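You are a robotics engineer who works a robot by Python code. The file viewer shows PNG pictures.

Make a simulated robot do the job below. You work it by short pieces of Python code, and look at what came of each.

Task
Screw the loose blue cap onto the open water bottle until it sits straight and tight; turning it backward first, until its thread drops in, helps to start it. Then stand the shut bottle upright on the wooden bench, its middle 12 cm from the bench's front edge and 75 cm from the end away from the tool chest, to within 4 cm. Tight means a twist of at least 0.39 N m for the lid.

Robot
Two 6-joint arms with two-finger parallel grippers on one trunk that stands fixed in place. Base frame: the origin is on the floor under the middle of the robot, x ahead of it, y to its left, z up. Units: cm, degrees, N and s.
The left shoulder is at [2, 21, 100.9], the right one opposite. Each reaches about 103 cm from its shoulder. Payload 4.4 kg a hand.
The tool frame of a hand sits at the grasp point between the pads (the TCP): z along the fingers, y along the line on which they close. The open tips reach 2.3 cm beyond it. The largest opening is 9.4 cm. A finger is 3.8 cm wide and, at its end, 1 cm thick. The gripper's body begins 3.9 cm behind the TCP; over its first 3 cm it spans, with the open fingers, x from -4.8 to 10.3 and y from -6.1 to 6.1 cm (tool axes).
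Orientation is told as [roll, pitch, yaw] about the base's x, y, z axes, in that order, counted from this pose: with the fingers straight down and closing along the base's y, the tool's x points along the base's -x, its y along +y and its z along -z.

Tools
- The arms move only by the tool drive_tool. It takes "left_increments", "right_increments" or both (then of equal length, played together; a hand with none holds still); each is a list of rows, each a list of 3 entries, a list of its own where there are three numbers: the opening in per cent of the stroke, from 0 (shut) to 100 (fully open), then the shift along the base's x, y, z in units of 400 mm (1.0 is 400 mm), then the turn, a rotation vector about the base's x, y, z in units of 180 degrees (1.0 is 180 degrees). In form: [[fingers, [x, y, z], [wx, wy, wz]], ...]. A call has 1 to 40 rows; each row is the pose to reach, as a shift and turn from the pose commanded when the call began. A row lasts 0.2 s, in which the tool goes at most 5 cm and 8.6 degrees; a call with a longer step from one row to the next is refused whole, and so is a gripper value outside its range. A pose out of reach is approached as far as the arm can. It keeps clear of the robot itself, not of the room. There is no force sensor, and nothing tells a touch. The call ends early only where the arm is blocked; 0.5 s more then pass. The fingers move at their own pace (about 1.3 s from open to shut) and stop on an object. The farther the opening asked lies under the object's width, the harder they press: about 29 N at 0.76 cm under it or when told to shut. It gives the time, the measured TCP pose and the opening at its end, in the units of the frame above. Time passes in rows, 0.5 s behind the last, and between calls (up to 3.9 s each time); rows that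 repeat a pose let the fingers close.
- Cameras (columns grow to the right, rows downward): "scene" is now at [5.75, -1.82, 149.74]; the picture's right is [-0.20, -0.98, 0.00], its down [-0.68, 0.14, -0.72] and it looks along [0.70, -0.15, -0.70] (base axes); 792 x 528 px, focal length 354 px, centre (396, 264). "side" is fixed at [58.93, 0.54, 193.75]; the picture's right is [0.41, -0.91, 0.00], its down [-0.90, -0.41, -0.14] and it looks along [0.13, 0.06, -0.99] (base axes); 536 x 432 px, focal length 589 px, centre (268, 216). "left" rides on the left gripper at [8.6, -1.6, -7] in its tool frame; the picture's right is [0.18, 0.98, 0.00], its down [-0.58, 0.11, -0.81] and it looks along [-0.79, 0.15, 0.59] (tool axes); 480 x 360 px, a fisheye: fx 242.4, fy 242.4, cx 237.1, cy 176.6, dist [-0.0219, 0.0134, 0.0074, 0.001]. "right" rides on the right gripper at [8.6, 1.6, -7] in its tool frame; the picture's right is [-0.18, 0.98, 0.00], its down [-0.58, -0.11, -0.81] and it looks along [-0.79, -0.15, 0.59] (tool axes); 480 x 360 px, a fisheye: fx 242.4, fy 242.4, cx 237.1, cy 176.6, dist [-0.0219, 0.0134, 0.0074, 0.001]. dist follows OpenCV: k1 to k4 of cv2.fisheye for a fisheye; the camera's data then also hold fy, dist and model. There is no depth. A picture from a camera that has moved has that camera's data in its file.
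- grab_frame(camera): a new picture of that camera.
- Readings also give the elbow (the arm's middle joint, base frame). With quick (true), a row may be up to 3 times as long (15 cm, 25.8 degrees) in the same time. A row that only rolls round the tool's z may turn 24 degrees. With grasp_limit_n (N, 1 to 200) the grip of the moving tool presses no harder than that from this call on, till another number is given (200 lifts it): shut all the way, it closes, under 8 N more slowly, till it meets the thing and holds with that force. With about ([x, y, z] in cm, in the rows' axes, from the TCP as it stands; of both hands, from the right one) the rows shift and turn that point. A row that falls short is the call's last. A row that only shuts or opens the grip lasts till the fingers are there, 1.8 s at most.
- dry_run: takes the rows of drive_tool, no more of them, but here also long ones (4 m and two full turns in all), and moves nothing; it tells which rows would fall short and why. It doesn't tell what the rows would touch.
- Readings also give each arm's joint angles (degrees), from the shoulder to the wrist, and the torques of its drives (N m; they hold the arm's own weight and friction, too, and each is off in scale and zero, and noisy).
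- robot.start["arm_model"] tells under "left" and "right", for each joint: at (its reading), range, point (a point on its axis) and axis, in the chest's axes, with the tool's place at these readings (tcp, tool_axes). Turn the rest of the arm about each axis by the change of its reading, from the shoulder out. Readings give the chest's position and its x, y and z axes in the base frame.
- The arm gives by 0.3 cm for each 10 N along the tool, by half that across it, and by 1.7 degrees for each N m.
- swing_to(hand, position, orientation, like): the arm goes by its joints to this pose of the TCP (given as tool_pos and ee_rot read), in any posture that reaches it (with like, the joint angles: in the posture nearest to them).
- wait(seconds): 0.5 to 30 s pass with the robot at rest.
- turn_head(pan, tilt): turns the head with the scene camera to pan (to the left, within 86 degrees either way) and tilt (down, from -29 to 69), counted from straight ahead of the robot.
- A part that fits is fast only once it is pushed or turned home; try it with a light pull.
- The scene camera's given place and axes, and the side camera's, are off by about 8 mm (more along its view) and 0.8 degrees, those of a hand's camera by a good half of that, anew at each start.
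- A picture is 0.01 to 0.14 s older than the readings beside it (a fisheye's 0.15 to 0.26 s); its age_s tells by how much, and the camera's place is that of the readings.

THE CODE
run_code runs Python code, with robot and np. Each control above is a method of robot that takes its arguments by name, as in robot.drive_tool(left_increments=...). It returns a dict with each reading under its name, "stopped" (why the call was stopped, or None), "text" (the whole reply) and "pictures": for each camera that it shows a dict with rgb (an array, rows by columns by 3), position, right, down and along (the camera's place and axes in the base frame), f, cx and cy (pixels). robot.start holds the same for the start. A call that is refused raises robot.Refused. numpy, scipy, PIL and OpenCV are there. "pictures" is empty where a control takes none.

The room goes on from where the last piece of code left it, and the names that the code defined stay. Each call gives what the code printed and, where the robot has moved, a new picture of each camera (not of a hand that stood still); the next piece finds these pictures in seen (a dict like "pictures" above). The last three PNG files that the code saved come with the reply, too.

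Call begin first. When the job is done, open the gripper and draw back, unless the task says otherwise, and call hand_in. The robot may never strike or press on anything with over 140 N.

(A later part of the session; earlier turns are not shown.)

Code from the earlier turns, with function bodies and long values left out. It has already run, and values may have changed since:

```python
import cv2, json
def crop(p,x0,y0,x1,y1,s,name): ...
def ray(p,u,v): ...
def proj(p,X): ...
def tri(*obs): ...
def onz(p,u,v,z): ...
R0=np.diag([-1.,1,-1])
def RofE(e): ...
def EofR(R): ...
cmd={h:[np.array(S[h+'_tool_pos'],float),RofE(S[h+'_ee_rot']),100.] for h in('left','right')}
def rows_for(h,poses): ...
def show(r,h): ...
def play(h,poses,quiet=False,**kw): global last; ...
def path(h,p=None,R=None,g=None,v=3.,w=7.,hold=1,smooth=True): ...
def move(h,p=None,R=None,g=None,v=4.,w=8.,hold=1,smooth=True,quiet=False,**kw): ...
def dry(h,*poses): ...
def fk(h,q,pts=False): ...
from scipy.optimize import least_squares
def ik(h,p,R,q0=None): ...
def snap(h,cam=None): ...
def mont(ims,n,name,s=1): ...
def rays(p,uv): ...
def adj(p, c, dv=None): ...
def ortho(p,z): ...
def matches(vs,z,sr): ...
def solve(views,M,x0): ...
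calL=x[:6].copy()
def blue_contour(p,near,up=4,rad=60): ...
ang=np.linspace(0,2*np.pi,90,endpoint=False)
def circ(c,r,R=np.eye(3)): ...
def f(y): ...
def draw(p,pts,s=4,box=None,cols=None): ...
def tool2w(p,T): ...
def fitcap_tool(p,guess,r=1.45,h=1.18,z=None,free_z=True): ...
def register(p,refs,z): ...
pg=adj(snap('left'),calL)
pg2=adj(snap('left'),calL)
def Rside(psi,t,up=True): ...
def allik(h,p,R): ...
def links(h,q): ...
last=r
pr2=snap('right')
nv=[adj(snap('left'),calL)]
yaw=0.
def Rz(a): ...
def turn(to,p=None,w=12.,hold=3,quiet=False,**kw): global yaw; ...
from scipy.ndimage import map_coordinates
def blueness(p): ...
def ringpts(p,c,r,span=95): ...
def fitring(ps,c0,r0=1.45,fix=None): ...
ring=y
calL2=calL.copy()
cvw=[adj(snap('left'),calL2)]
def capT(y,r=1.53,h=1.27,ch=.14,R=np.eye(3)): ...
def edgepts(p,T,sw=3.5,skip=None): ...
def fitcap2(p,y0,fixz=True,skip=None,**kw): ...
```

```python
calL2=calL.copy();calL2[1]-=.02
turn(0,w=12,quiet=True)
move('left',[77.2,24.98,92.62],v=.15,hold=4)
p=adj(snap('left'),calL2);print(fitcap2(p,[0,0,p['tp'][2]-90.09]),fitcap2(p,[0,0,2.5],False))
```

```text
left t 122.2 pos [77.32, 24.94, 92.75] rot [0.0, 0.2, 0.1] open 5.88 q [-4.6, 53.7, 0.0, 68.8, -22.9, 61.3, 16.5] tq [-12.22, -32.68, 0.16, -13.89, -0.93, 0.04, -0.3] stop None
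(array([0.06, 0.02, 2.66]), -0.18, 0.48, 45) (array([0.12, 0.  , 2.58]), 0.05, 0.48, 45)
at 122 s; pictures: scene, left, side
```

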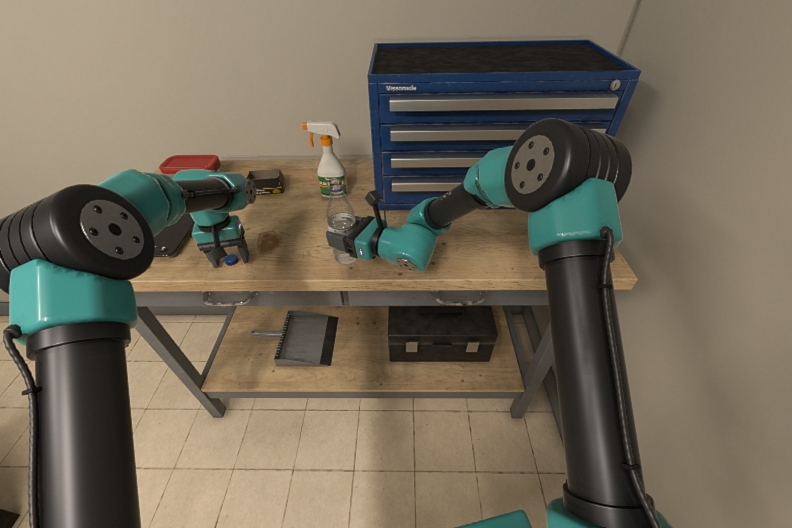

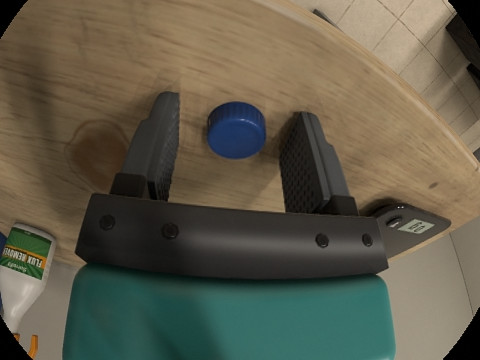

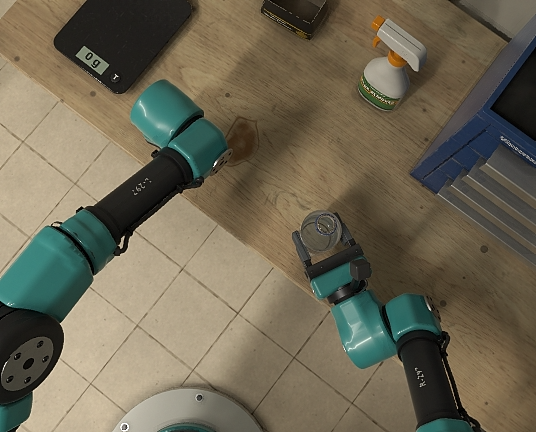

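```python
move('left',[77.18,24.98,92.52],v=.15,hold=3)
p=adj(snap('left'),calL2);print(fitcap2(p,[0,0,p['tp'][2]-90.09]),fitcap2(p,[0,0,2.5],False))
move('left',g=38,hold=2,quiet=True)
move('left',g=0,hold=6,grasp_limit_n=20)
pg3=adj(snap('left'),calL2);zc=p['tp'][2]-90.09;print(fitcap2(pg3,[0,0,zc],skip=.8))
move('left',[77.18,24.98,94],v=.7,hold=0,quiet=True)
move('left',[72,20,118],v=4,hold=0,quiet=True)
move('left',[72.3,-2.9,117.5],v=3,hold=1,quiet=True)
move('left',[72.26,-2.9,115.2],v=.6,hold=4)
p=adj(snap('left'),calL2);print(fitcap2(p,[0,0,zc],skip=.8))
y,e=fitring([p],ring[:3],ring[3],fix=ring[2:]);print(y,e,(y[:3]-p['tp'])@p['tR'])
crop(p,180,50,300,170,8,'a.png')
```

```text
left t 123.3 pos [77.32, 24.97, 92.48] rot [0.0, 0.2, 0.1] open 5.88 q [-4.5, 53.8, 0.0, 68.8, -23.0, 61.2, 16.5] tq [-12.14, -32.96, 0.34, -14.17, -0.95, 0.04, -0.28] stop None
(array([-0.  ,  0.03,  2.39]), -0.05, 0.41, 45) (array([0.02, 0.02, 2.36]), 0.04, 0.42, 45)
left t 127.3 pos [77.32, 24.96, 92.48] rot [0.1, 0.1, 0.1] open 3.05 q [-4.6, 53.7, 0.0, 69.0, -23.1, 61.1, 16.7] tq [-11.22, -31.19, 0.21, -12.97, -0.82, 0.06, -0.29] stop None
(array([0.07, 0.07, 2.39]), 0.05, 0.32, 26)
left t 135.9 pos [72.45, -2.95, 115.32] rot [0.1, 0.2, 0.1] open 3.05 q [-30.3, 53.8, 0.0, 49.2, -17.3, 87.6, 32.8] tq [-10.76, -30.77, 0.08, -15.29, -1.07, 0.02, -0.31] stop None
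(array([0.29, 0.05, 2.39]), 0.28, 0.42, 24)
[ 72.21  -3.04 110.23   1.48] 0.020984110750487808 [ 0.23 -0.1   5.09]
at 136 s; pictures: scene, left, side, a.png
```

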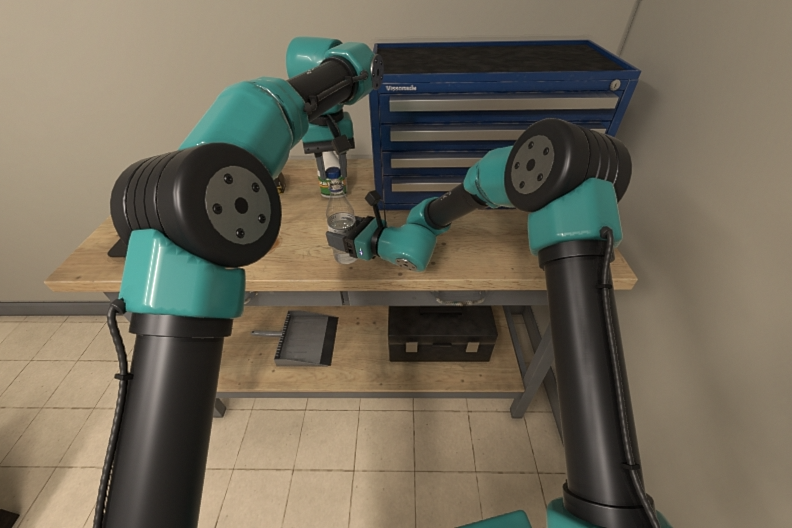

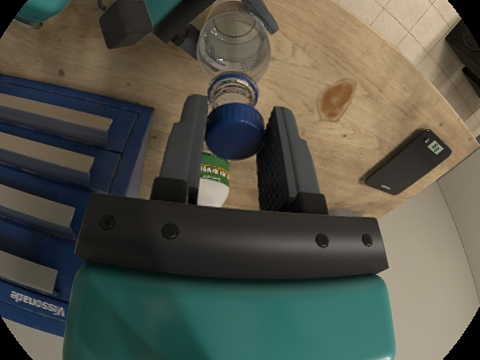

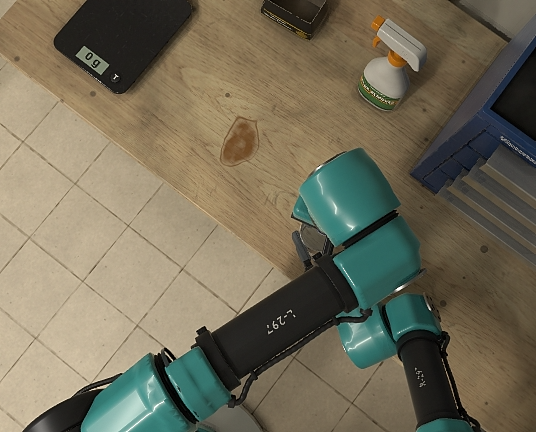

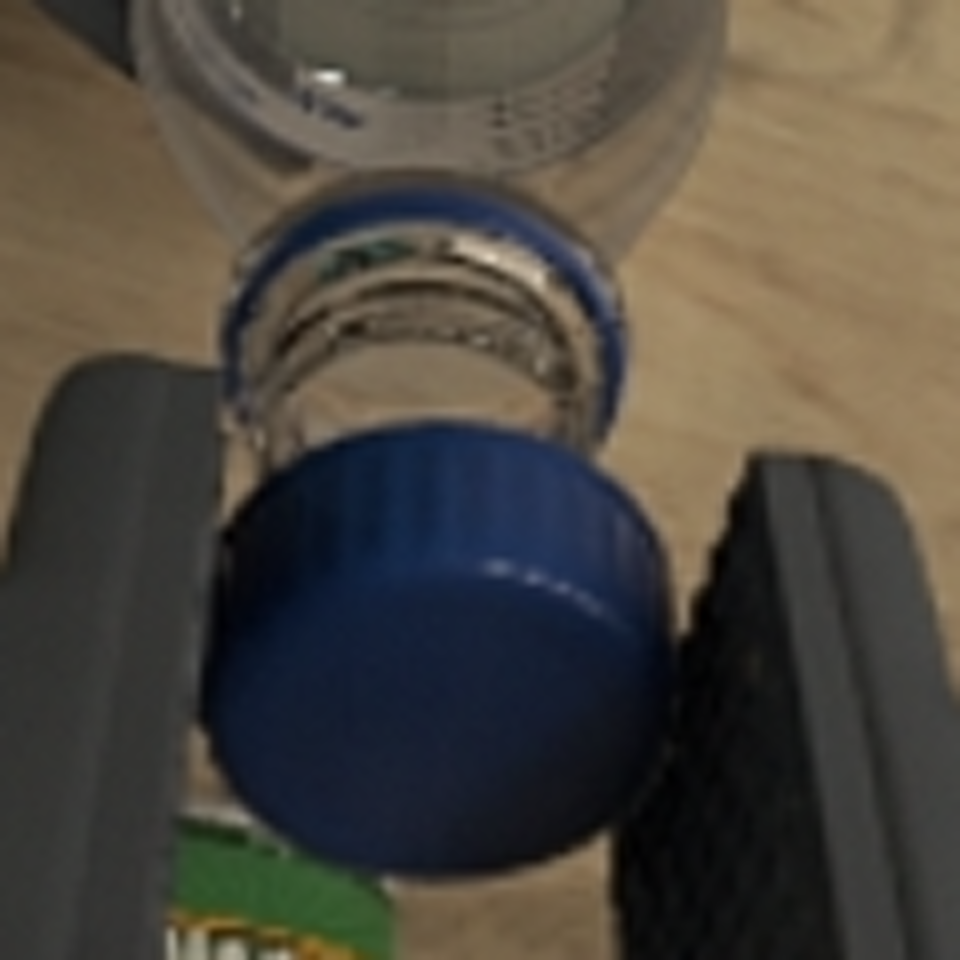

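```python
p2=adj(snap('left'),calL2)
for q in(pg,pg2,nv[0],nv[3],pg3,p,p2):
    print(fitcap2(q,[0,0,2.45],False,skip=.85),fitcap2(q,[0,0,2.45],True,skip=.85))
def zoom(q,box=(195,90,275,170),s=7,gain=1.6):
    a=np.clip(q['rgb'][box[1]:box[3],box[0]:box[2]]*float(gain),0,255).astype(np.uint8)
    return cv2.resize(a,None,fx=s,fy=s,interpolation=cv2.INTER_CUBIC)
ims=[zoom(q) for q in(pg,pg2,nv[0],pg3,p,p2)]
for a in ims:
    for yv in range(0,560,70): a[yv,::6]=(255,0,0)
mont(ims,3,'a.png')
```

```text
(array([-0.08,  0.01,  2.34]), 0.02, 0.17, 27) (array([-0.17,  0.02,  2.45]), -0.27, 0.24, 27)
(array([-0.09,  0.03,  2.36]), 0.01, 0.18, 27) (array([-0.17,  0.04,  2.45]), -0.23, 0.2, 27)
(array([-0.17,  0.1 ,  2.46]), -0.15, 0.59, 27) (array([-0.16,  0.1 ,  2.45]), -0.13, 0.61, 27)
(array([-0.34, -0.03,  2.44]), -0.07, 0.52, 29) (array([-0.35, -0.03,  2.45]), -0.1, 0.52, 29)
(array([0.06, 0.07, 2.4 ]), 0.08, 0.41, 30) (array([0.03, 0.07, 2.45]), -0.09, 0.32, 29)
(array([0.19, 0.08, 2.52]), -0.05, 0.4, 27) (array([0.25, 0.07, 2.45]), 0.15, 0.39, 27)
(array([0.19, 0.08, 2.52]), -0.06, 0.44, 27) (array([0.25, 0.07, 2.45]), 0.13, 0.42, 27)
at 136 s; pictures: a.png
```

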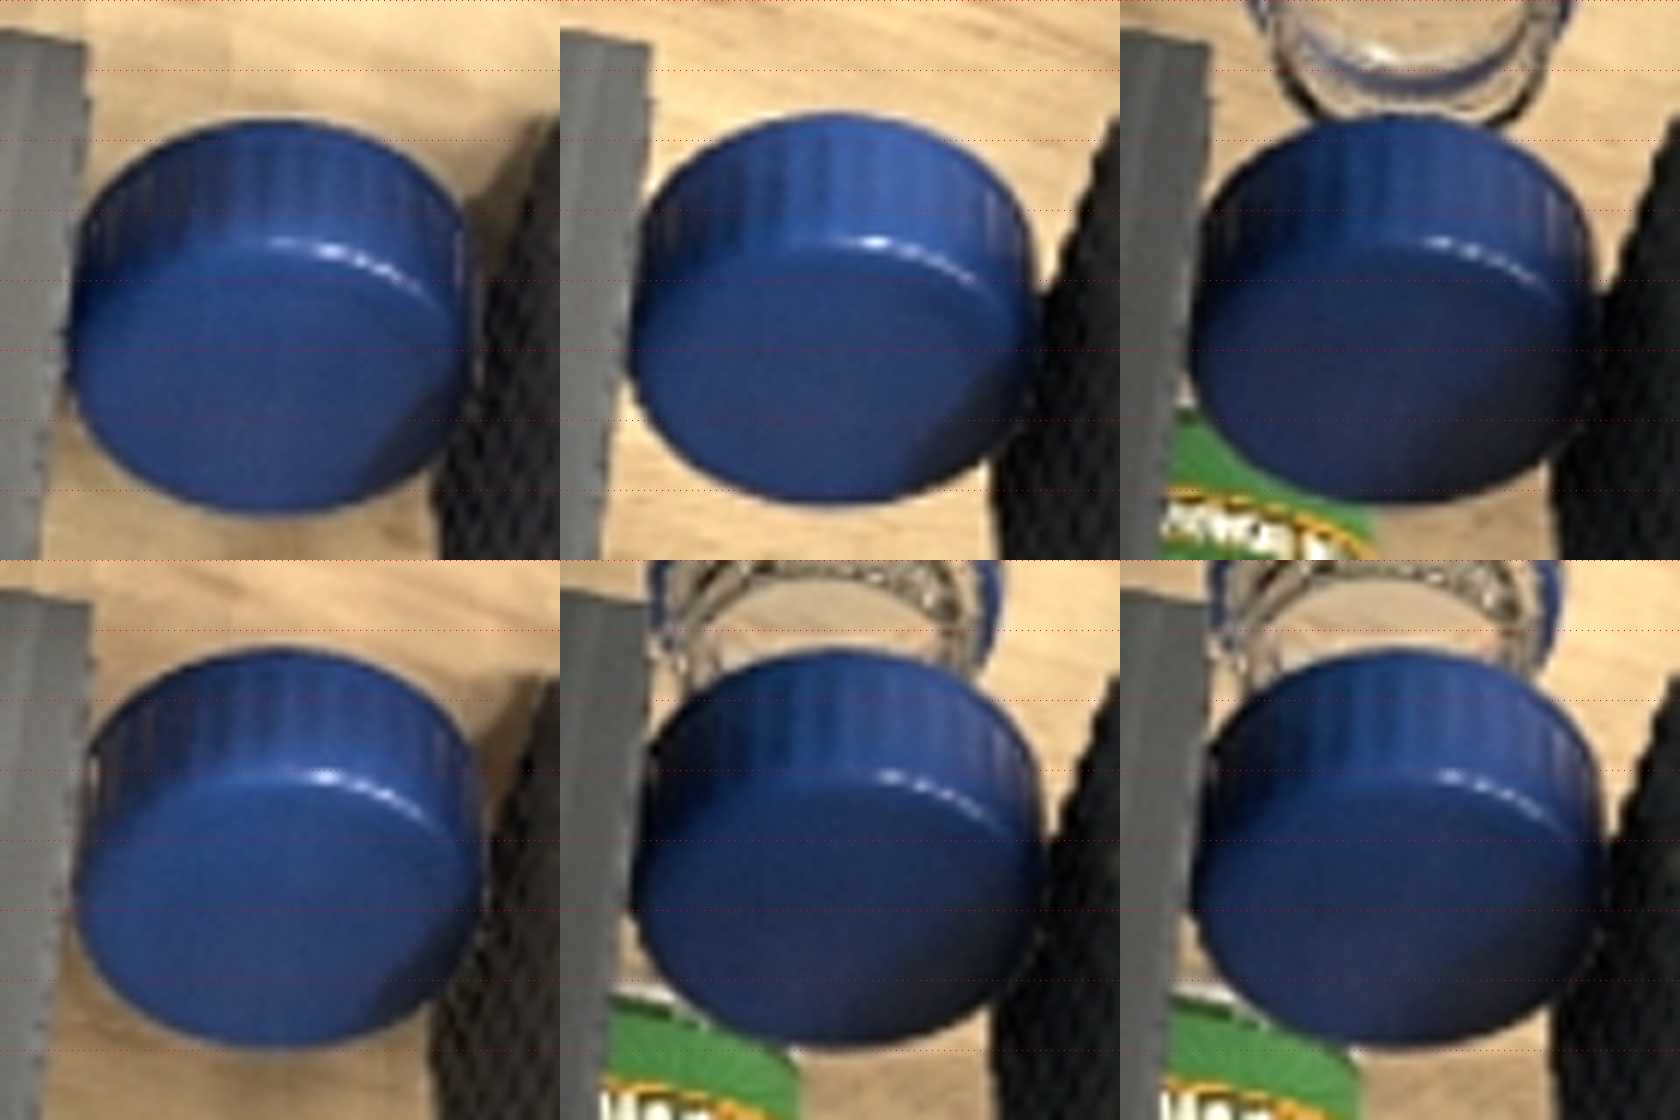

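```python
def ringtool(p,z):
    # ring centre in the tool frame at a fixed tool depth z
    q=dict(p);Rt=p['tR']
    q['position']=((p['position']-p['tp'])@Rt)@R0.T
    for k in('right','down','along'): q[k]=(p[k]@Rt)@R0.T
    y,e=fitring([q],[0,0,-z],1.48,fix=[-z,1.48]);return y[:3]@R0,round(e,3)
nv2=[p2];ys=[0]
for a in(90,0,-90,-180):
    turn(a,w=12);nv2.append(adj(snap('left'),calL2));ys.append(a)
for a,p in zip(ys,nv2):
    t,e=ringtool(p,5.05);print(a,t,e,'world offset',(Rz(a)@t)[:2],p['tp'])
mont([zoom(p,(195,55,275,135),gain=1.3) for p in nv2],3,'a.png')
```

```text
left t 138.2 pos [72.37, -2.87, 115.3] rot [-0.3, 0.1, 90.0] open 3.05 q [-30.4, 53.5, 0.0, 49.8, -17.3, 86.9, 122.8] tq [-10.62, -30.84, 0.09, -15.11, -1.09, -0.04, -0.32] stop None
left t 140.5 pos [72.43, -2.92, 115.34] rot [0.0, 0.1, 0.3] open 3.05 q [-30.4, 53.7, 0.0, 49.5, -17.2, 87.5, 33.0] tq [-10.84, -30.88, 0.03, -15.38, -1.07, 0.09, -0.25] stop None
left t 142.8 pos [72.42, -2.89, 115.23] rot [-0.1, 0.1, -89.9] open 3.05 q [-30.4, 53.7, 0.0, 49.7, -17.2, 87.4, -57.0] tq [-10.49, -31.44, 0.34, -14.89, -1.11, 0.01, -0.26] stop None
left t 145.1 pos [72.38, -2.88, 115.21] rot [-0.2, 0.0, 179.8] open 3.05 q [-30.4, 53.8, 0.0, 49.5, -17.4, 87.4, -147.3] tq [-10.59, -31.15, 0.16, -15.53, -1.09, 0.03, -0.23] stop None
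0 [ 0.25 -0.11  5.05] 0.022 world offset [-0.25 -0.11] [ 72.45  -2.95 115.32]
90 [ 0.28 -0.04  5.05] 0.011 world offset [ 0.04 -0.28] [ 72.37  -2.87 115.3 ]
0 [ 0.17 -0.09  5.05] 0.018 world offset [-0.17 -0.09] [ 72.43  -2.92 115.34]
-90 [-0.03 -0.04  5.05] 0.027 world offset [-0.04 -0.03] [ 72.42  -2.89 115.23]
-180 [-0.01  0.05  5.05] 0.08 world offset [-0.01 -0.05] [ 72.38  -2.88 115.21]
at 145 s; pictures: scene, left, side, a.png
```

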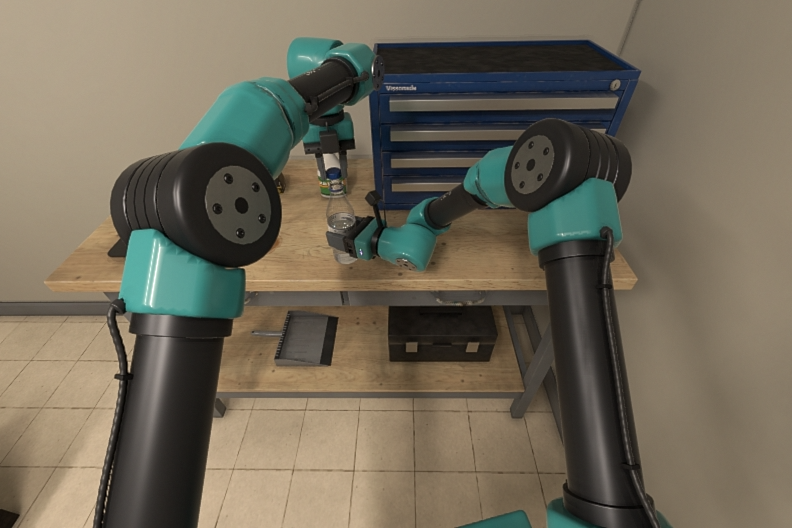

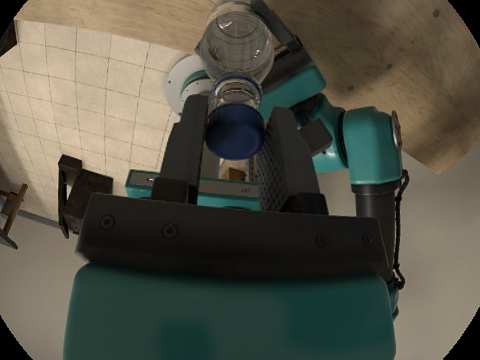

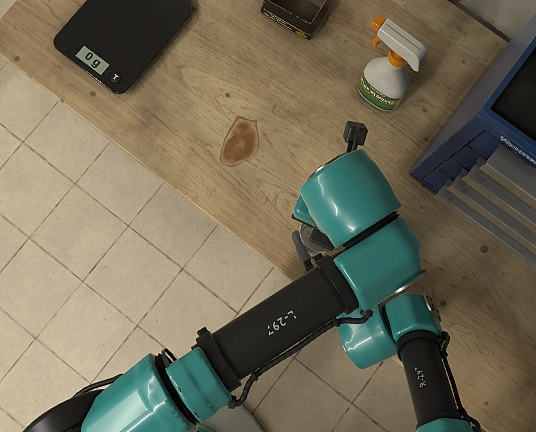

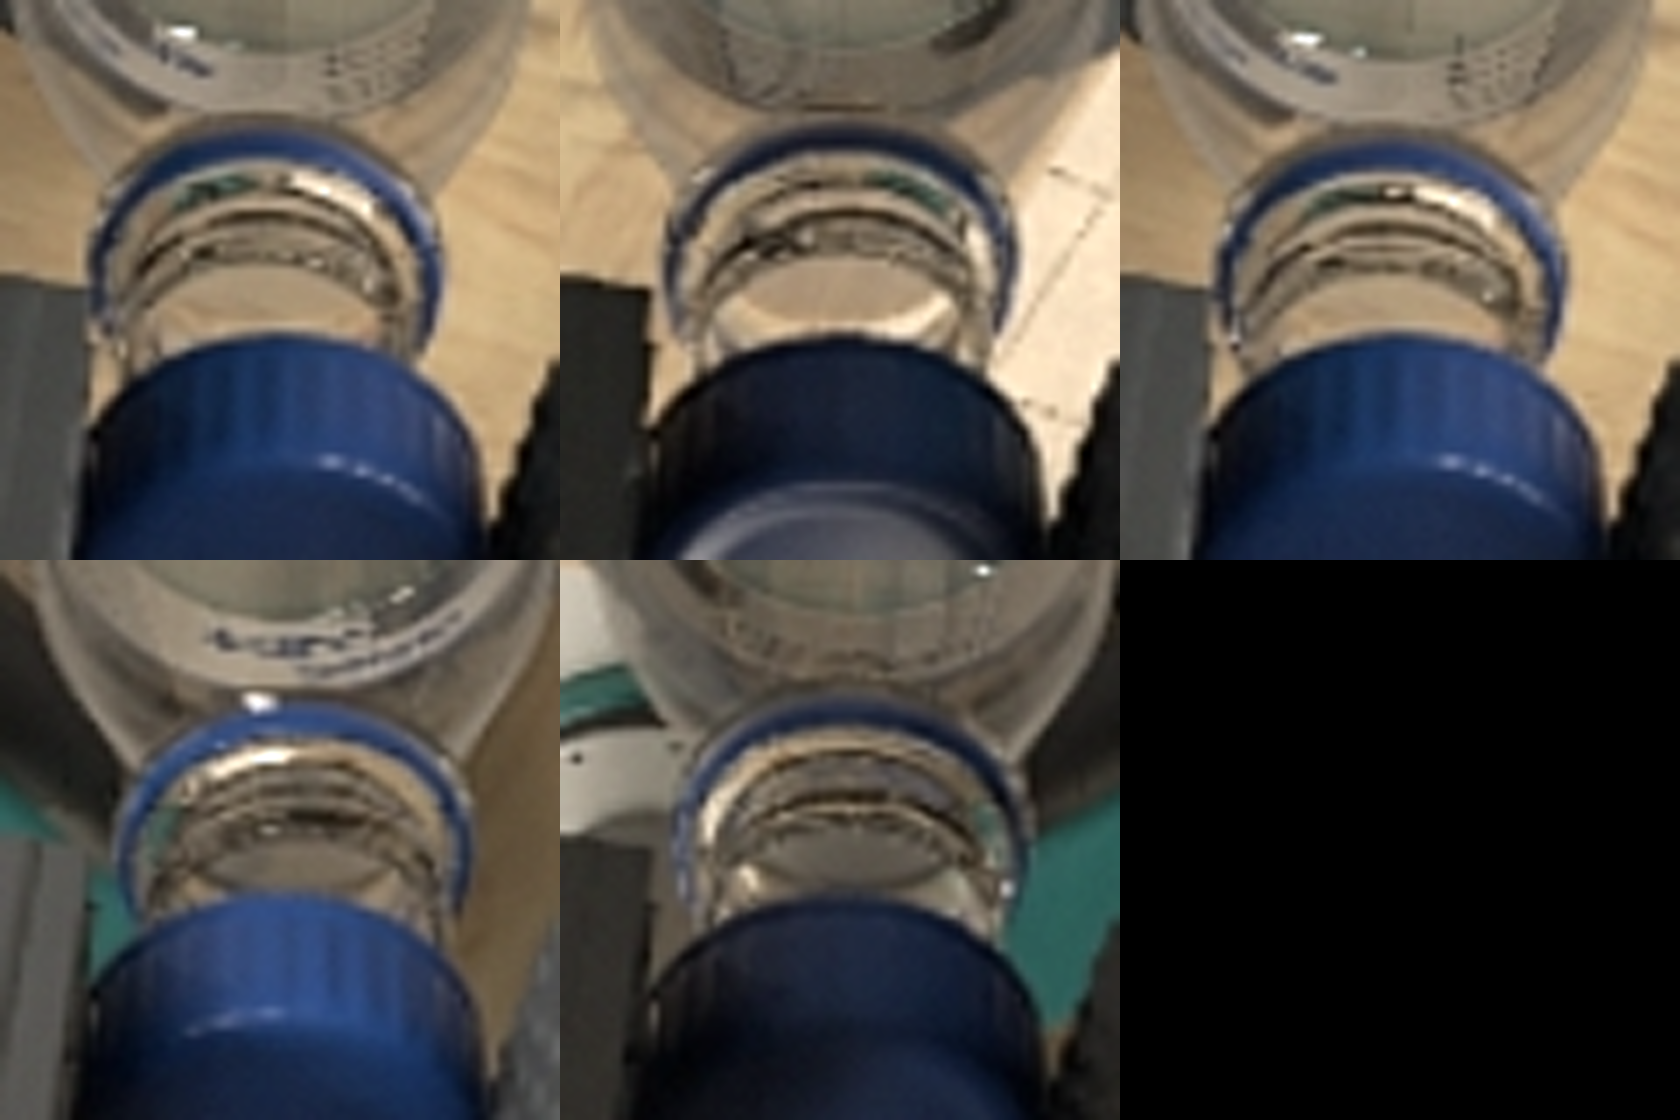

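```python
NX_,NY_=72.21,-3.01
turn(-198,w=10,quiet=True)
move('left',[NX_,NY_,114.1],v=.3,hold=3)
def st(tag=''):
    r=last
    print(tag,'cmd z %.2f yaw %.0f'%(cmd['left'][0][2],yaw),'pos',r['left_tool_pos'],'rot',r['left_ee_rot'],'op',r['left_opening'],'tq',r['left_joint torques'],'| R',r['right_tool_pos'],r['right_joint torques'][4:])
base=last['left_joint torques'][3]
desc=[]
for z in np.arange(113.9,112.85,-.1):
    move('left',[NX_,NY_,z],v=.2,hold=1,quiet=True);st()
    desc.append(adj(snap('left'),calL2))
    if last['left_joint torques'][3]-base>1.3: break
mont([zoom(p,(195,70,275,170),5,gain=1.8) for p in desc[-8:]],4,'a.png')
```

```text
left t 148.1 pos [72.37, -3.05, 114.19] rot [-0.3, 0.0, 162.2] open 3.05 q [-30.3, 53.6, 0.0, 51.3, -17.5, 85.8, -164.6] tq [-10.66, -31.21, 0.19, -15.15, -1.1, 0.0, -0.31] stop None
 cmd z 113.90 yaw -198 pos [72.34, -2.97, 113.78] rot [-0.3, 0.0, 162.2] op 3.05 tq [-10.46, -31.73, -0.06, -15.88, -1.1, 0.09, -0.36] | R [72.14, -3.39, 98.07] [1.22, 1.0, -0.31]
 cmd z 113.80 yaw -198 pos [72.32, -2.9, 113.77] rot [-0.3, 0.0, 162.2] op 3.05 tq [-10.32, -31.15, 0.0, -15.01, -1.06, 0.07, -0.31] | R [72.14, -3.39, 98.07] [1.22, 1.15, -0.37]
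 cmd z 113.70 yaw -198 pos [72.27, -3.07, 113.68] rot [-0.3, 0.0, 162.2] op 3.05 tq [-10.71, -31.03, 0.38, -14.99, -1.05, -0.01, -0.25] | R [72.14, -3.39, 98.07] [1.31, 1.0, -0.37]
 cmd z 113.60 yaw -198 pos [72.48, -3.02, 113.67] rot [-0.3, 0.0, 162.2] op 3.05 tq [-10.58, -31.55, 0.12, -15.87, -1.11, 0.03, -0.27] | R [72.14, -3.39, 98.07] [1.34, 1.4, -0.37]
 cmd z 113.50 yaw -198 pos [72.3, -3.02, 113.59] rot [-0.2, 0.1, 162.2] op 3.05 tq [-11.0, -31.06, 0.23, -14.89, -1.07, -0.01, -0.27] | R [72.14, -3.39, 98.07] [1.3, 0.91, -0.32]
 cmd z 113.40 yaw -198 pos [72.34, -3.0, 113.5] rot [-0.3, 0.0, 162.2] op 3.05 tq [-10.42, -31.17, 0.48, -14.94, -1.09, -0.01, -0.27] | R [72.14, -3.39, 98.07] [1.1, 1.07, -0.29]
 cmd z 113.30 yaw -198 pos [72.36, -2.91, 113.27] rot [-0.2, 0.0, 162.2] op 3.05 tq [-10.32, -31.59, -0.03, -14.85, -1.11, 0.03, -0.25] | R [72.13, -3.37, 98.07] [1.29, 1.31, -0.27]
 cmd z 113.20 yaw -198 pos [72.42, -3.14, 113.27] rot [-0.2, 0.1, 162.2] op 3.05 tq [-10.56, -31.5, 0.08, -14.51, -0.99, 0.14, -0.28] | R [72.12, -3.38, 98.08] [1.27, 0.84, -0.31]
 cmd z 113.10 yaw -198 pos [72.23, -3.13, 113.12] rot [-0.2, 0.3, 162.2] op 3.05 tq [-10.65, -29.35, 0.2, -13.39, -0.88, 0.61, -0.25] | R [72.1, -3.37, 98.08] [1.55, 0.66, -0.19]
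at 153 s; pictures: scene, left, side, a.png
```

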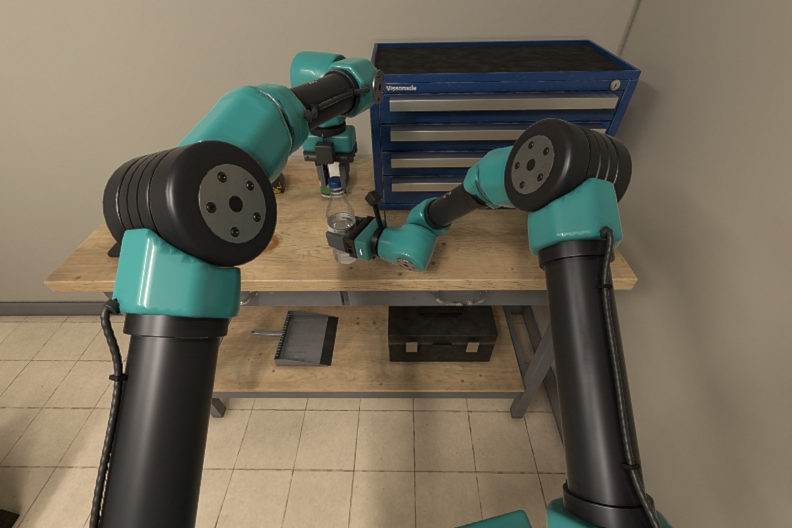

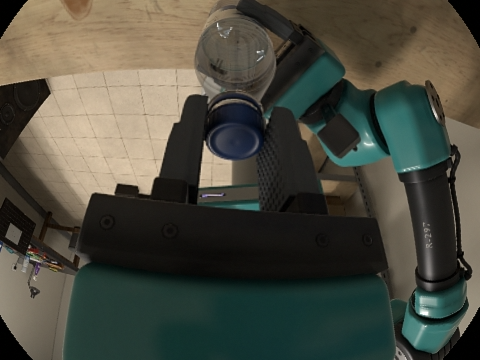

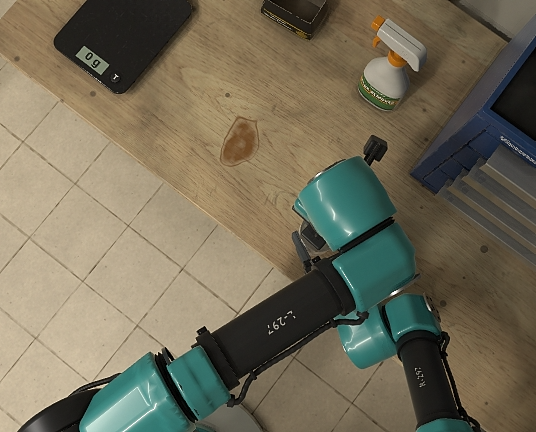

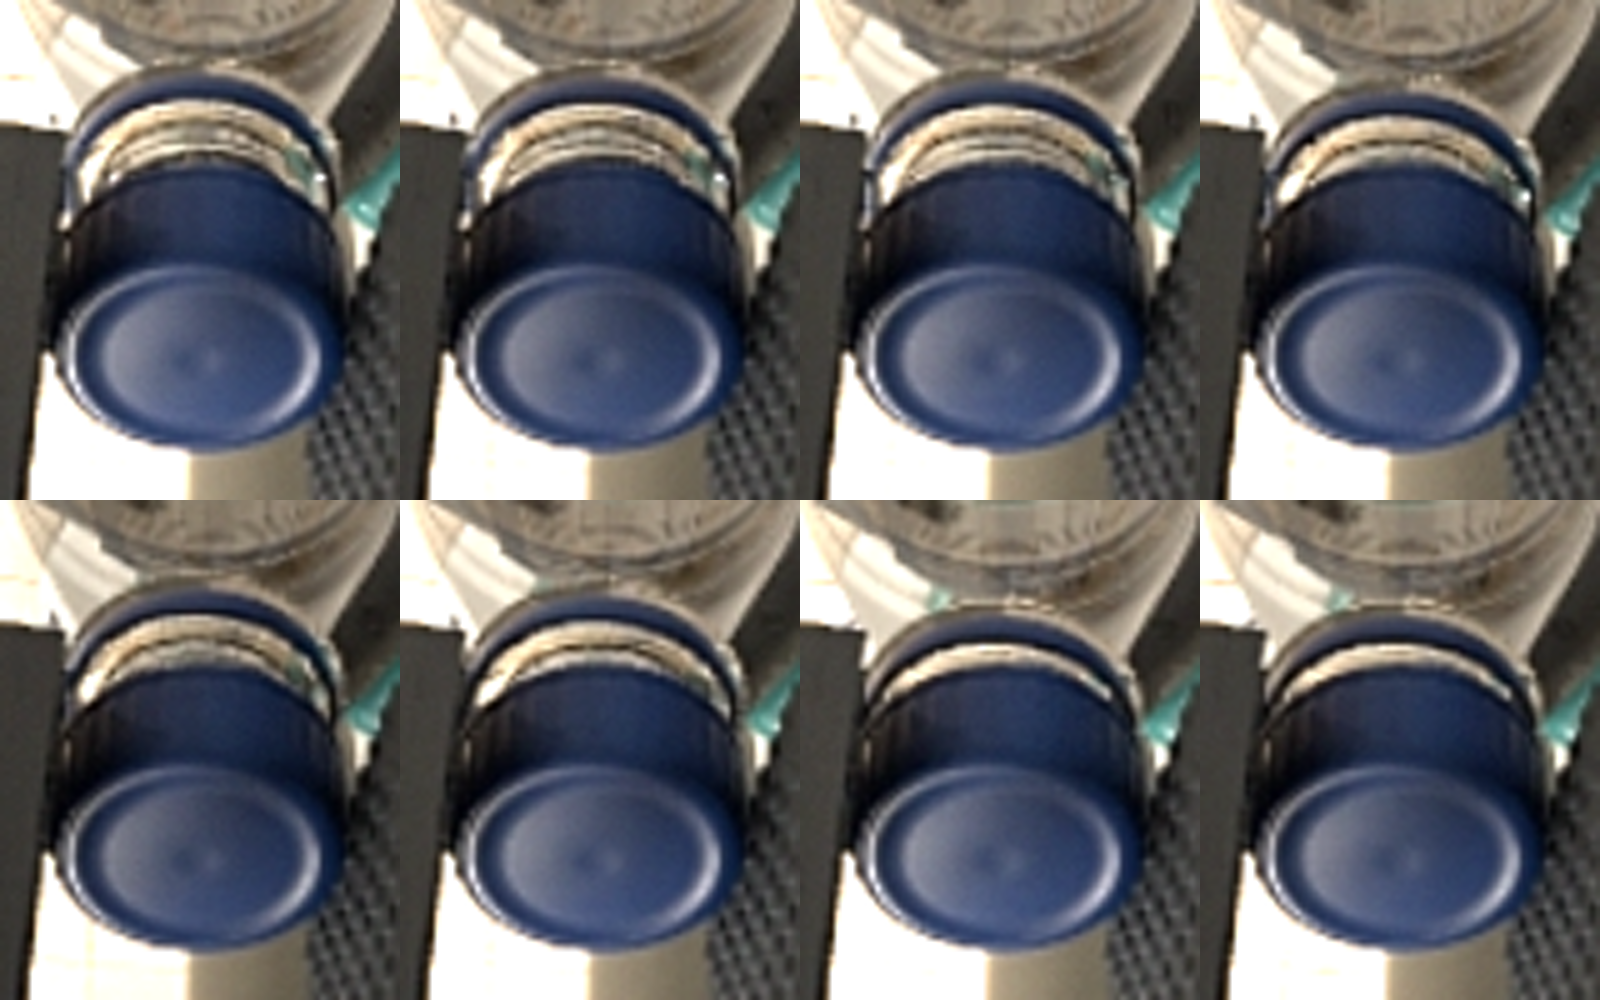

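```python
move('left',[NX_,NY_,113.02],v=.2,hold=1,quiet=True);st()
back=[]
for a in np.arange(-178,-17,20):
    turn(a,w=7,hold=0,quiet=True);st()
    back.append(adj(snap('left'),calL2))
mont([zoom(p,(195,75,275,170),4,gain=1.8) for p in back],5,'a.png')
```

```text
cmd z 113.02 yaw -198 pos [72.37, -3.05, 113.15] rot [-0.2, 0.1, 162.1] op 3.05 tq [-9.73, -28.61, 0.14, -12.93, -0.82, 0.42, -0.26] | R [72.12, -3.37, 98.08] [1.48, 0.96, -0.28]
 cmd z 113.02 yaw -178 pos [72.14, -3.08, 113.27] rot [-0.3, 0.3, -178.8] op 3.12 tq [-9.03, -29.07, -0.1, -14.4, -0.96, -0.27, 0.19] | R [72.13, -3.35, 98.07] [1.17, 1.22, -0.38]
 cmd z 113.02 yaw -158 pos [72.28, -3.06, 113.13] rot [0.0, 0.1, -158.6] op 3.1 tq [-9.83, -29.37, 0.03, -13.9, -0.88, 0.05, 0.24] | R [72.05, -3.39, 97.98] [1.69, 0.79, -0.34]
 cmd z 113.02 yaw -138 pos [72.25, -3.05, 113.09] rot [-0.1, 0.1, -138.9] op 3.1 tq [-9.55, -29.41, 0.42, -14.24, -0.76, 0.0, 0.23] | R [72.05, -3.4, 97.97] [1.65, 0.83, -0.28]
 cmd z 113.02 yaw -118 pos [72.2, -2.97, 113.06] rot [-0.1, -0.2, -118.5] op 3.06 tq [-8.42, -29.67, 0.06, -13.67, -0.96, 0.76, 0.05] | R [72.01, -3.36, 97.98] [2.11, 0.58, -0.2]
 cmd z 113.02 yaw -98 pos [72.25, -2.92, 113.04] rot [0.0, 0.1, -98.8] op 3.09 tq [-8.36, -29.82, 0.07, -12.7, -1.02, 0.71, 0.26] | R [71.97, -3.28, 98.1] [2.29, 0.49, -0.07]
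 cmd z 113.02 yaw -78 pos [72.29, -3.01, 113.0] rot [0.4, -0.1, -78.7] op 3.09 tq [-8.34, -30.37, 0.09, -14.08, -0.94, 1.04, 0.11] | R [71.94, -3.26, 98.11] [2.4, 0.25, 0.08]
 cmd z 113.02 yaw -58 pos [72.38, -3.03, 112.92] rot [-0.1, -0.1, -58.6] op 3.09 tq [-10.57, -30.92, 0.27, -14.45, -0.85, 0.17, 0.19] | R [72.05, -3.35, 98.12] [1.83, 0.88, -0.33]
 cmd z 113.02 yaw -38 pos [72.35, -2.99, 112.92] rot [-0.1, 0.1, -38.6] op 3.05 tq [-10.41, -30.9, 0.09, -15.82, -0.89, 0.2, 0.28] | R [72.07, -3.38, 98.12] [1.81, 0.7, -0.24]
 cmd z 113.02 yaw -18 pos [72.2, -3.05, 113.03] rot [-0.2, 0.0, -18.0] op 3.07 tq [-11.06, -31.39, -0.03, -14.73, -0.93, 0.1, 0.22] | R [72.05, -3.37, 98.12] [1.88, 0.76, -0.25]
at 163 s; pictures: scene, left, side, a.png
```

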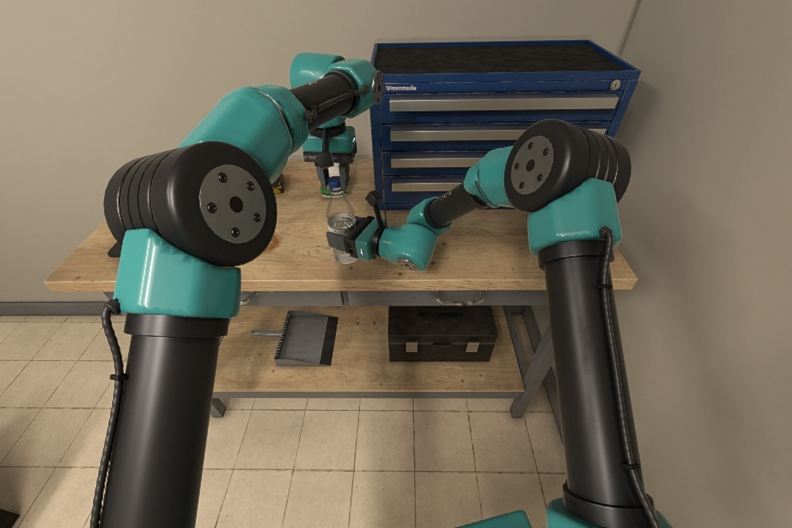

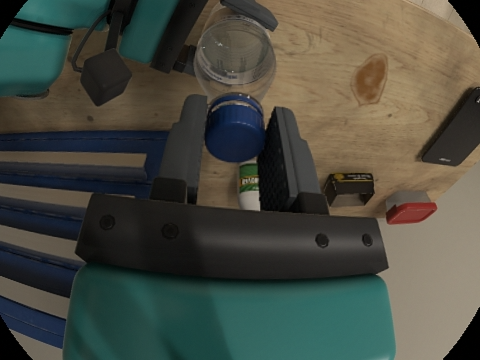

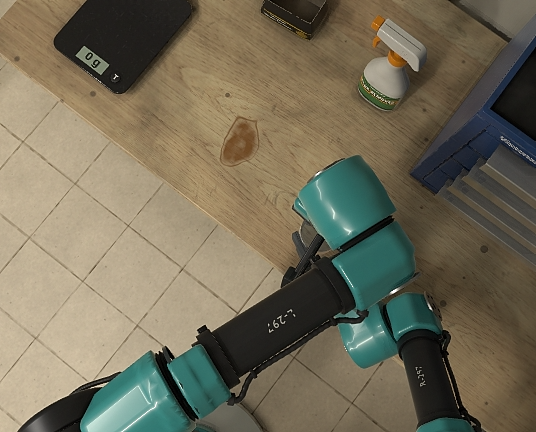

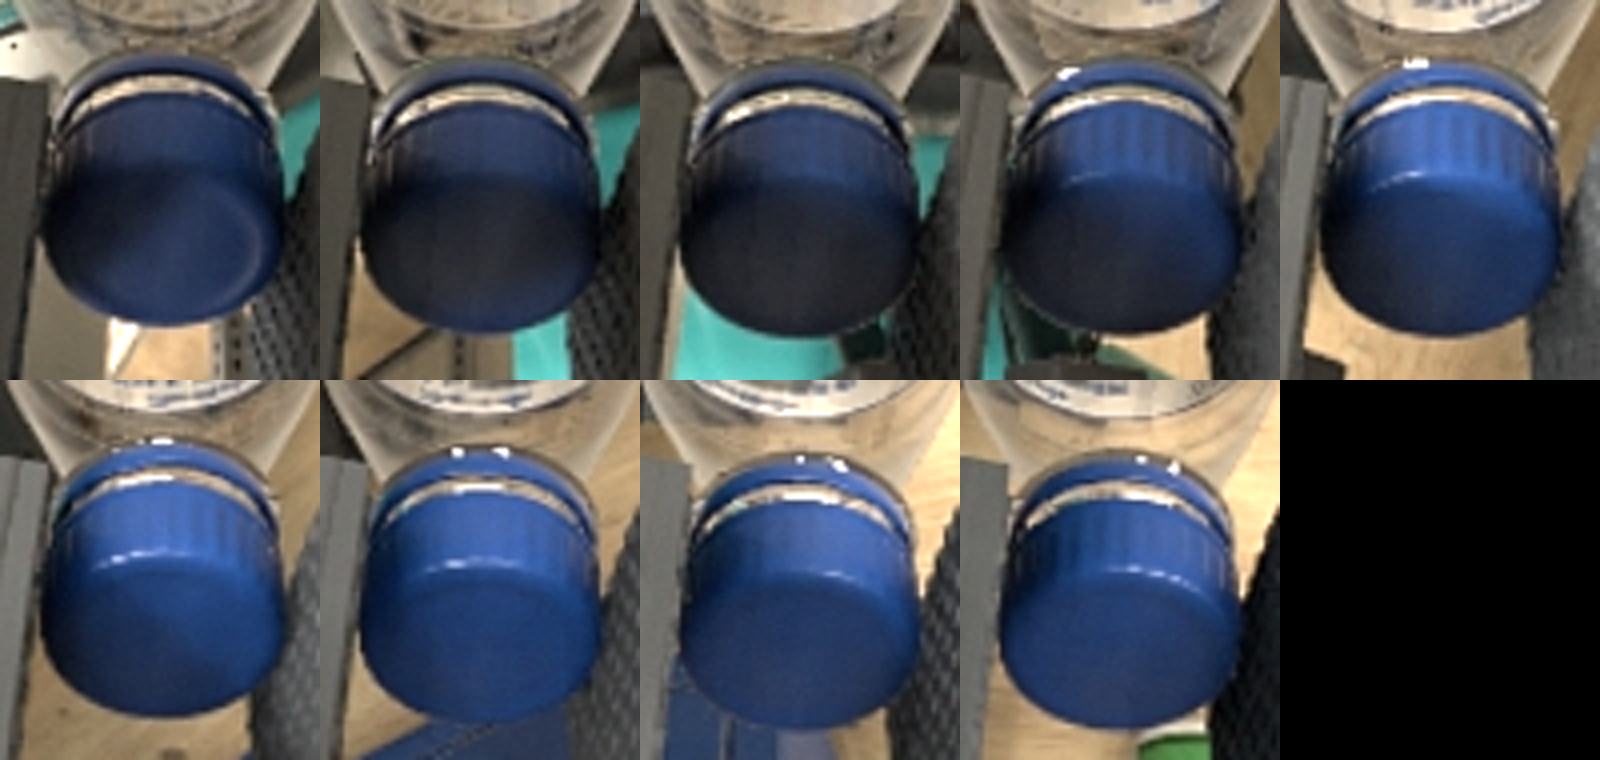

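```python
for i in range(4):
    last=robot.wait(seconds=.5);st()
pr3=snap('right');pl=adj(snap('left'),calL2)
mont([pr2,pr3],2,'a.png',2)
mont([zoom(p,(195,75,275,170),8,gain=1.6) for p in (nv2[0],pl)],2,'b.png')
```

```text
cmd z 113.02 yaw -18 pos [72.2, -3.05, 113.03] rot [-0.2, 0.0, -18.0] op 3.06 tq [-10.57, -31.37, 0.08, -15.08, -0.89, 0.23, 0.08] | R [72.05, -3.37, 98.12] [1.91, 0.8, -0.26]
 cmd z 113.02 yaw -18 pos [72.2, -3.05, 113.03] rot [-0.2, 0.0, -18.0] op 3.06 tq [-10.9, -31.07, 0.24, -15.25, -0.95, 0.21, 0.18] | R [72.05, -3.37, 98.12] [1.91, 0.91, -0.27]
 cmd z 113.02 yaw -18 pos [72.2, -3.05, 113.03] rot [-0.2, 0.0, -18.0] op 3.06 tq [-10.65, -31.09, 0.06, -14.94, -0.92, 0.19, 0.17] | R [72.05, -3.37, 98.12] [1.84, 0.96, -0.27]
 cmd z 113.02 yaw -18 pos [72.2, -3.05, 113.03] rot [-0.2, 0.0, -18.0] op 3.06 tq [-11.02, -31.03, 0.19, -15.04, -0.94, 0.19, 0.2] | R [72.05, -3.37, 98.12] [1.93, 0.97, -0.29]
at 165 s; pictures: scene, side, a.png, b.png
```

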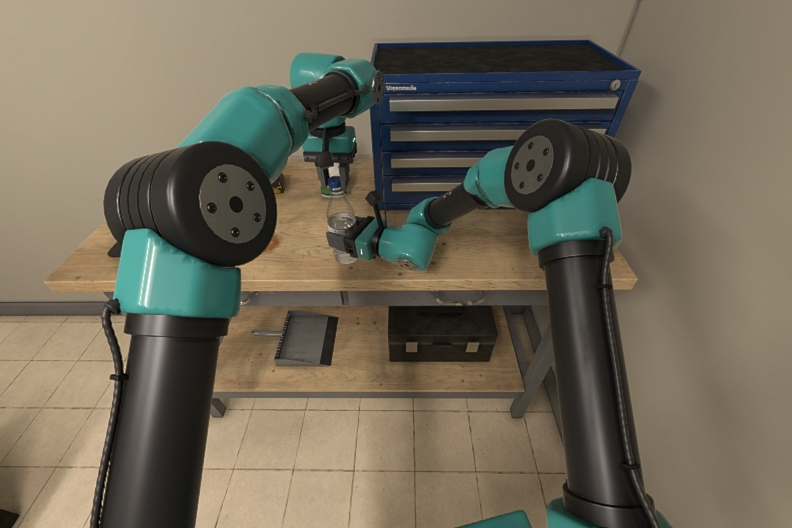

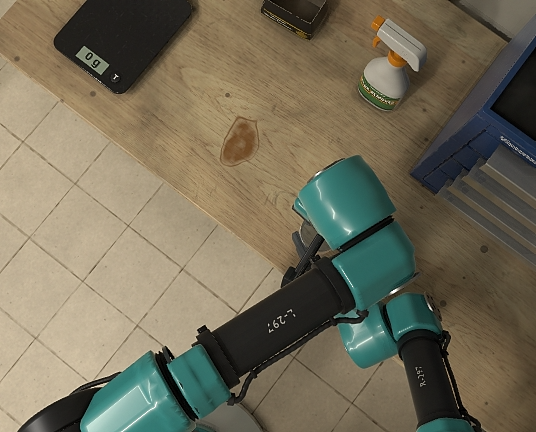

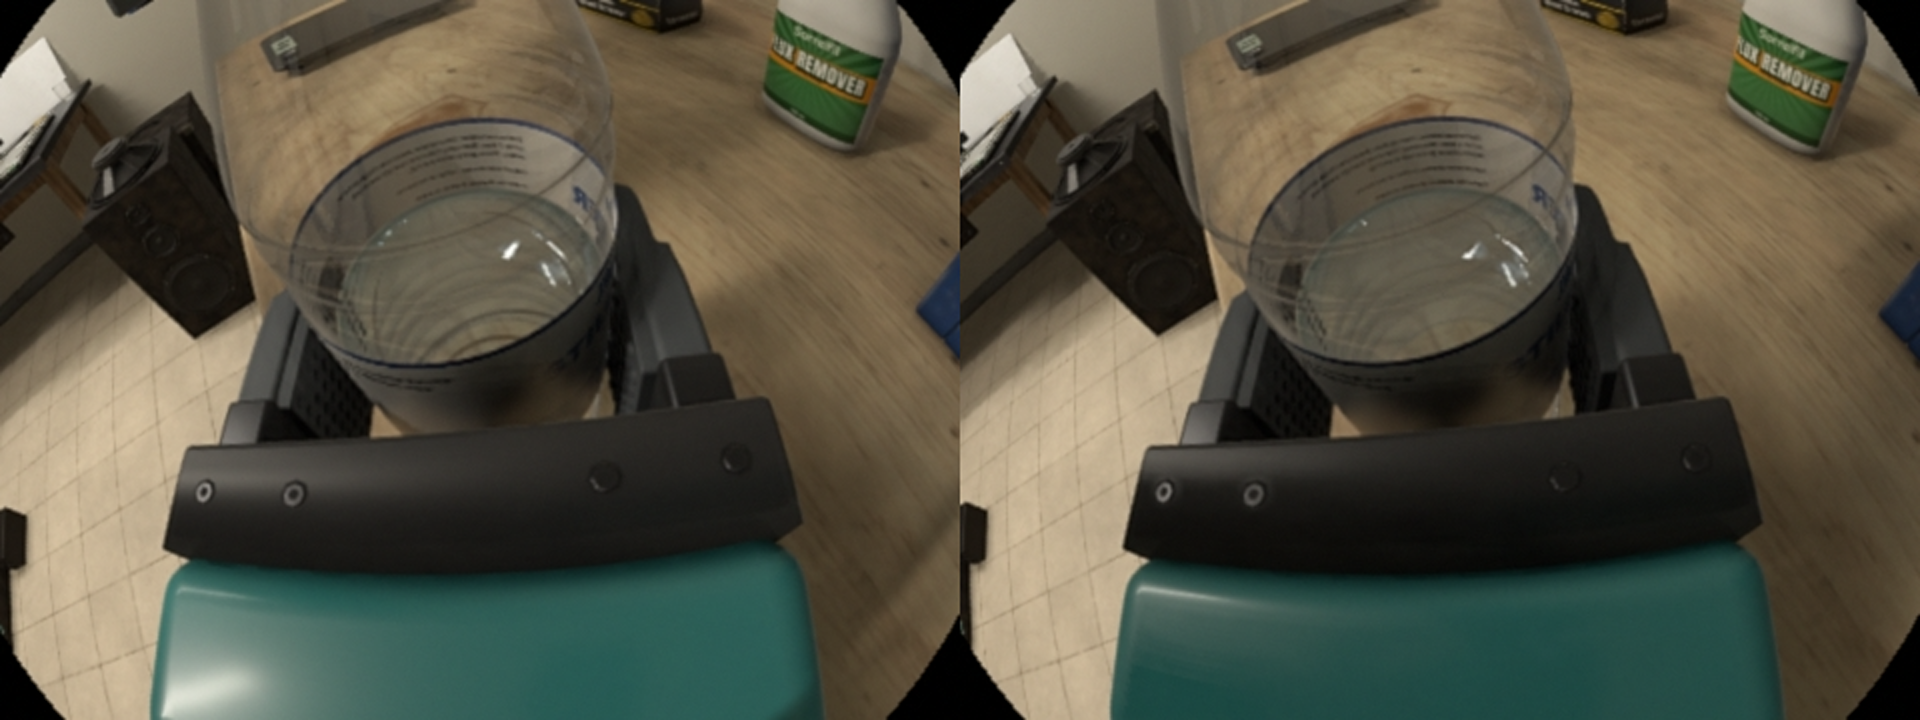

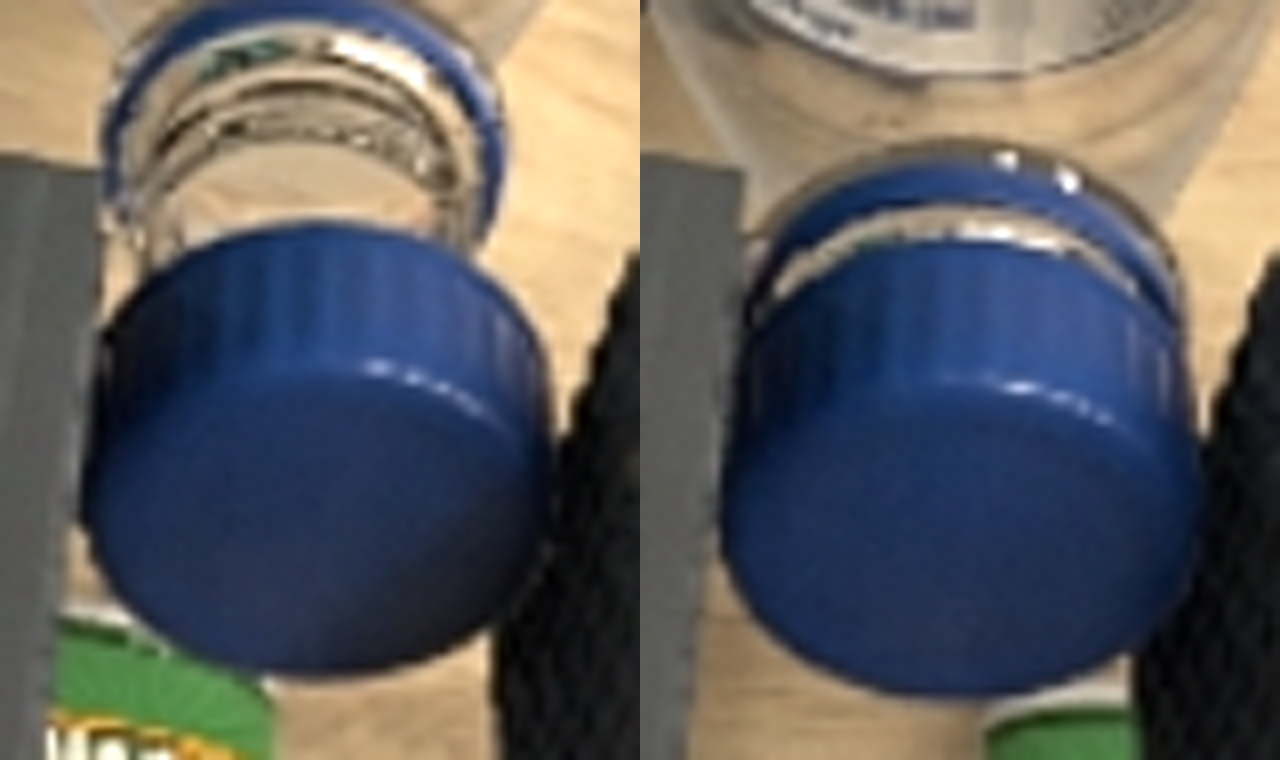

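```python
fw=[]
for a in(-20,-23,-28,-35,-45):
    turn(a,w=4,hold=1,quiet=True);st()
    fw.append(adj(snap('left'),calL2))
mont([zoom(p,(195,75,275,170),6,gain=1.8) for p in [pl]+fw],3,'a.png')
```

```text
cmd z 113.02 yaw -20 pos [72.22, -3.05, 113.03] rot [0.1, 0.0, -19.0] op 3.06 tq [-11.06, -31.44, -0.06, -14.38, -0.94, 0.2, -0.22] | R [72.07, -3.39, 98.12] [1.71, 1.22, -0.29]
 cmd z 113.02 yaw -23 pos [72.16, -3.03, 113.03] rot [0.0, -0.3, -21.9] op 3.06 tq [-11.54, -30.69, 0.14, -14.62, -0.99, 0.46, -0.33] | R [72.05, -3.38, 98.13] [1.95, 1.22, -0.21]
 cmd z 113.02 yaw -28 pos [72.25, -3.05, 113.02] rot [-0.2, 0.0, -27.1] op 3.06 tq [-11.02, -31.0, 0.32, -15.22, -1.01, 0.21, -0.28] | R [72.08, -3.39, 98.12] [1.53, 1.36, -0.29]
 cmd z 113.02 yaw -35 pos [72.22, -3.03, 113.02] rot [0.0, -0.1, -34.3] op 3.06 tq [-11.42, -32.24, 0.27, -16.43, -1.17, 0.32, -0.33] | R [72.09, -3.39, 98.14] [1.57, 1.12, -0.16]
 cmd z 113.02 yaw -45 pos [72.17, -3.0, 113.02] rot [0.0, -0.2, -44.0] op 3.06 tq [-11.8, -32.45, 0.1, -15.9, -1.09, 0.38, -0.36] | R [72.07, -3.38, 98.14] [1.72, 1.03, -0.18]
at 168 s; pictures: scene, right, left, side, a.png
```

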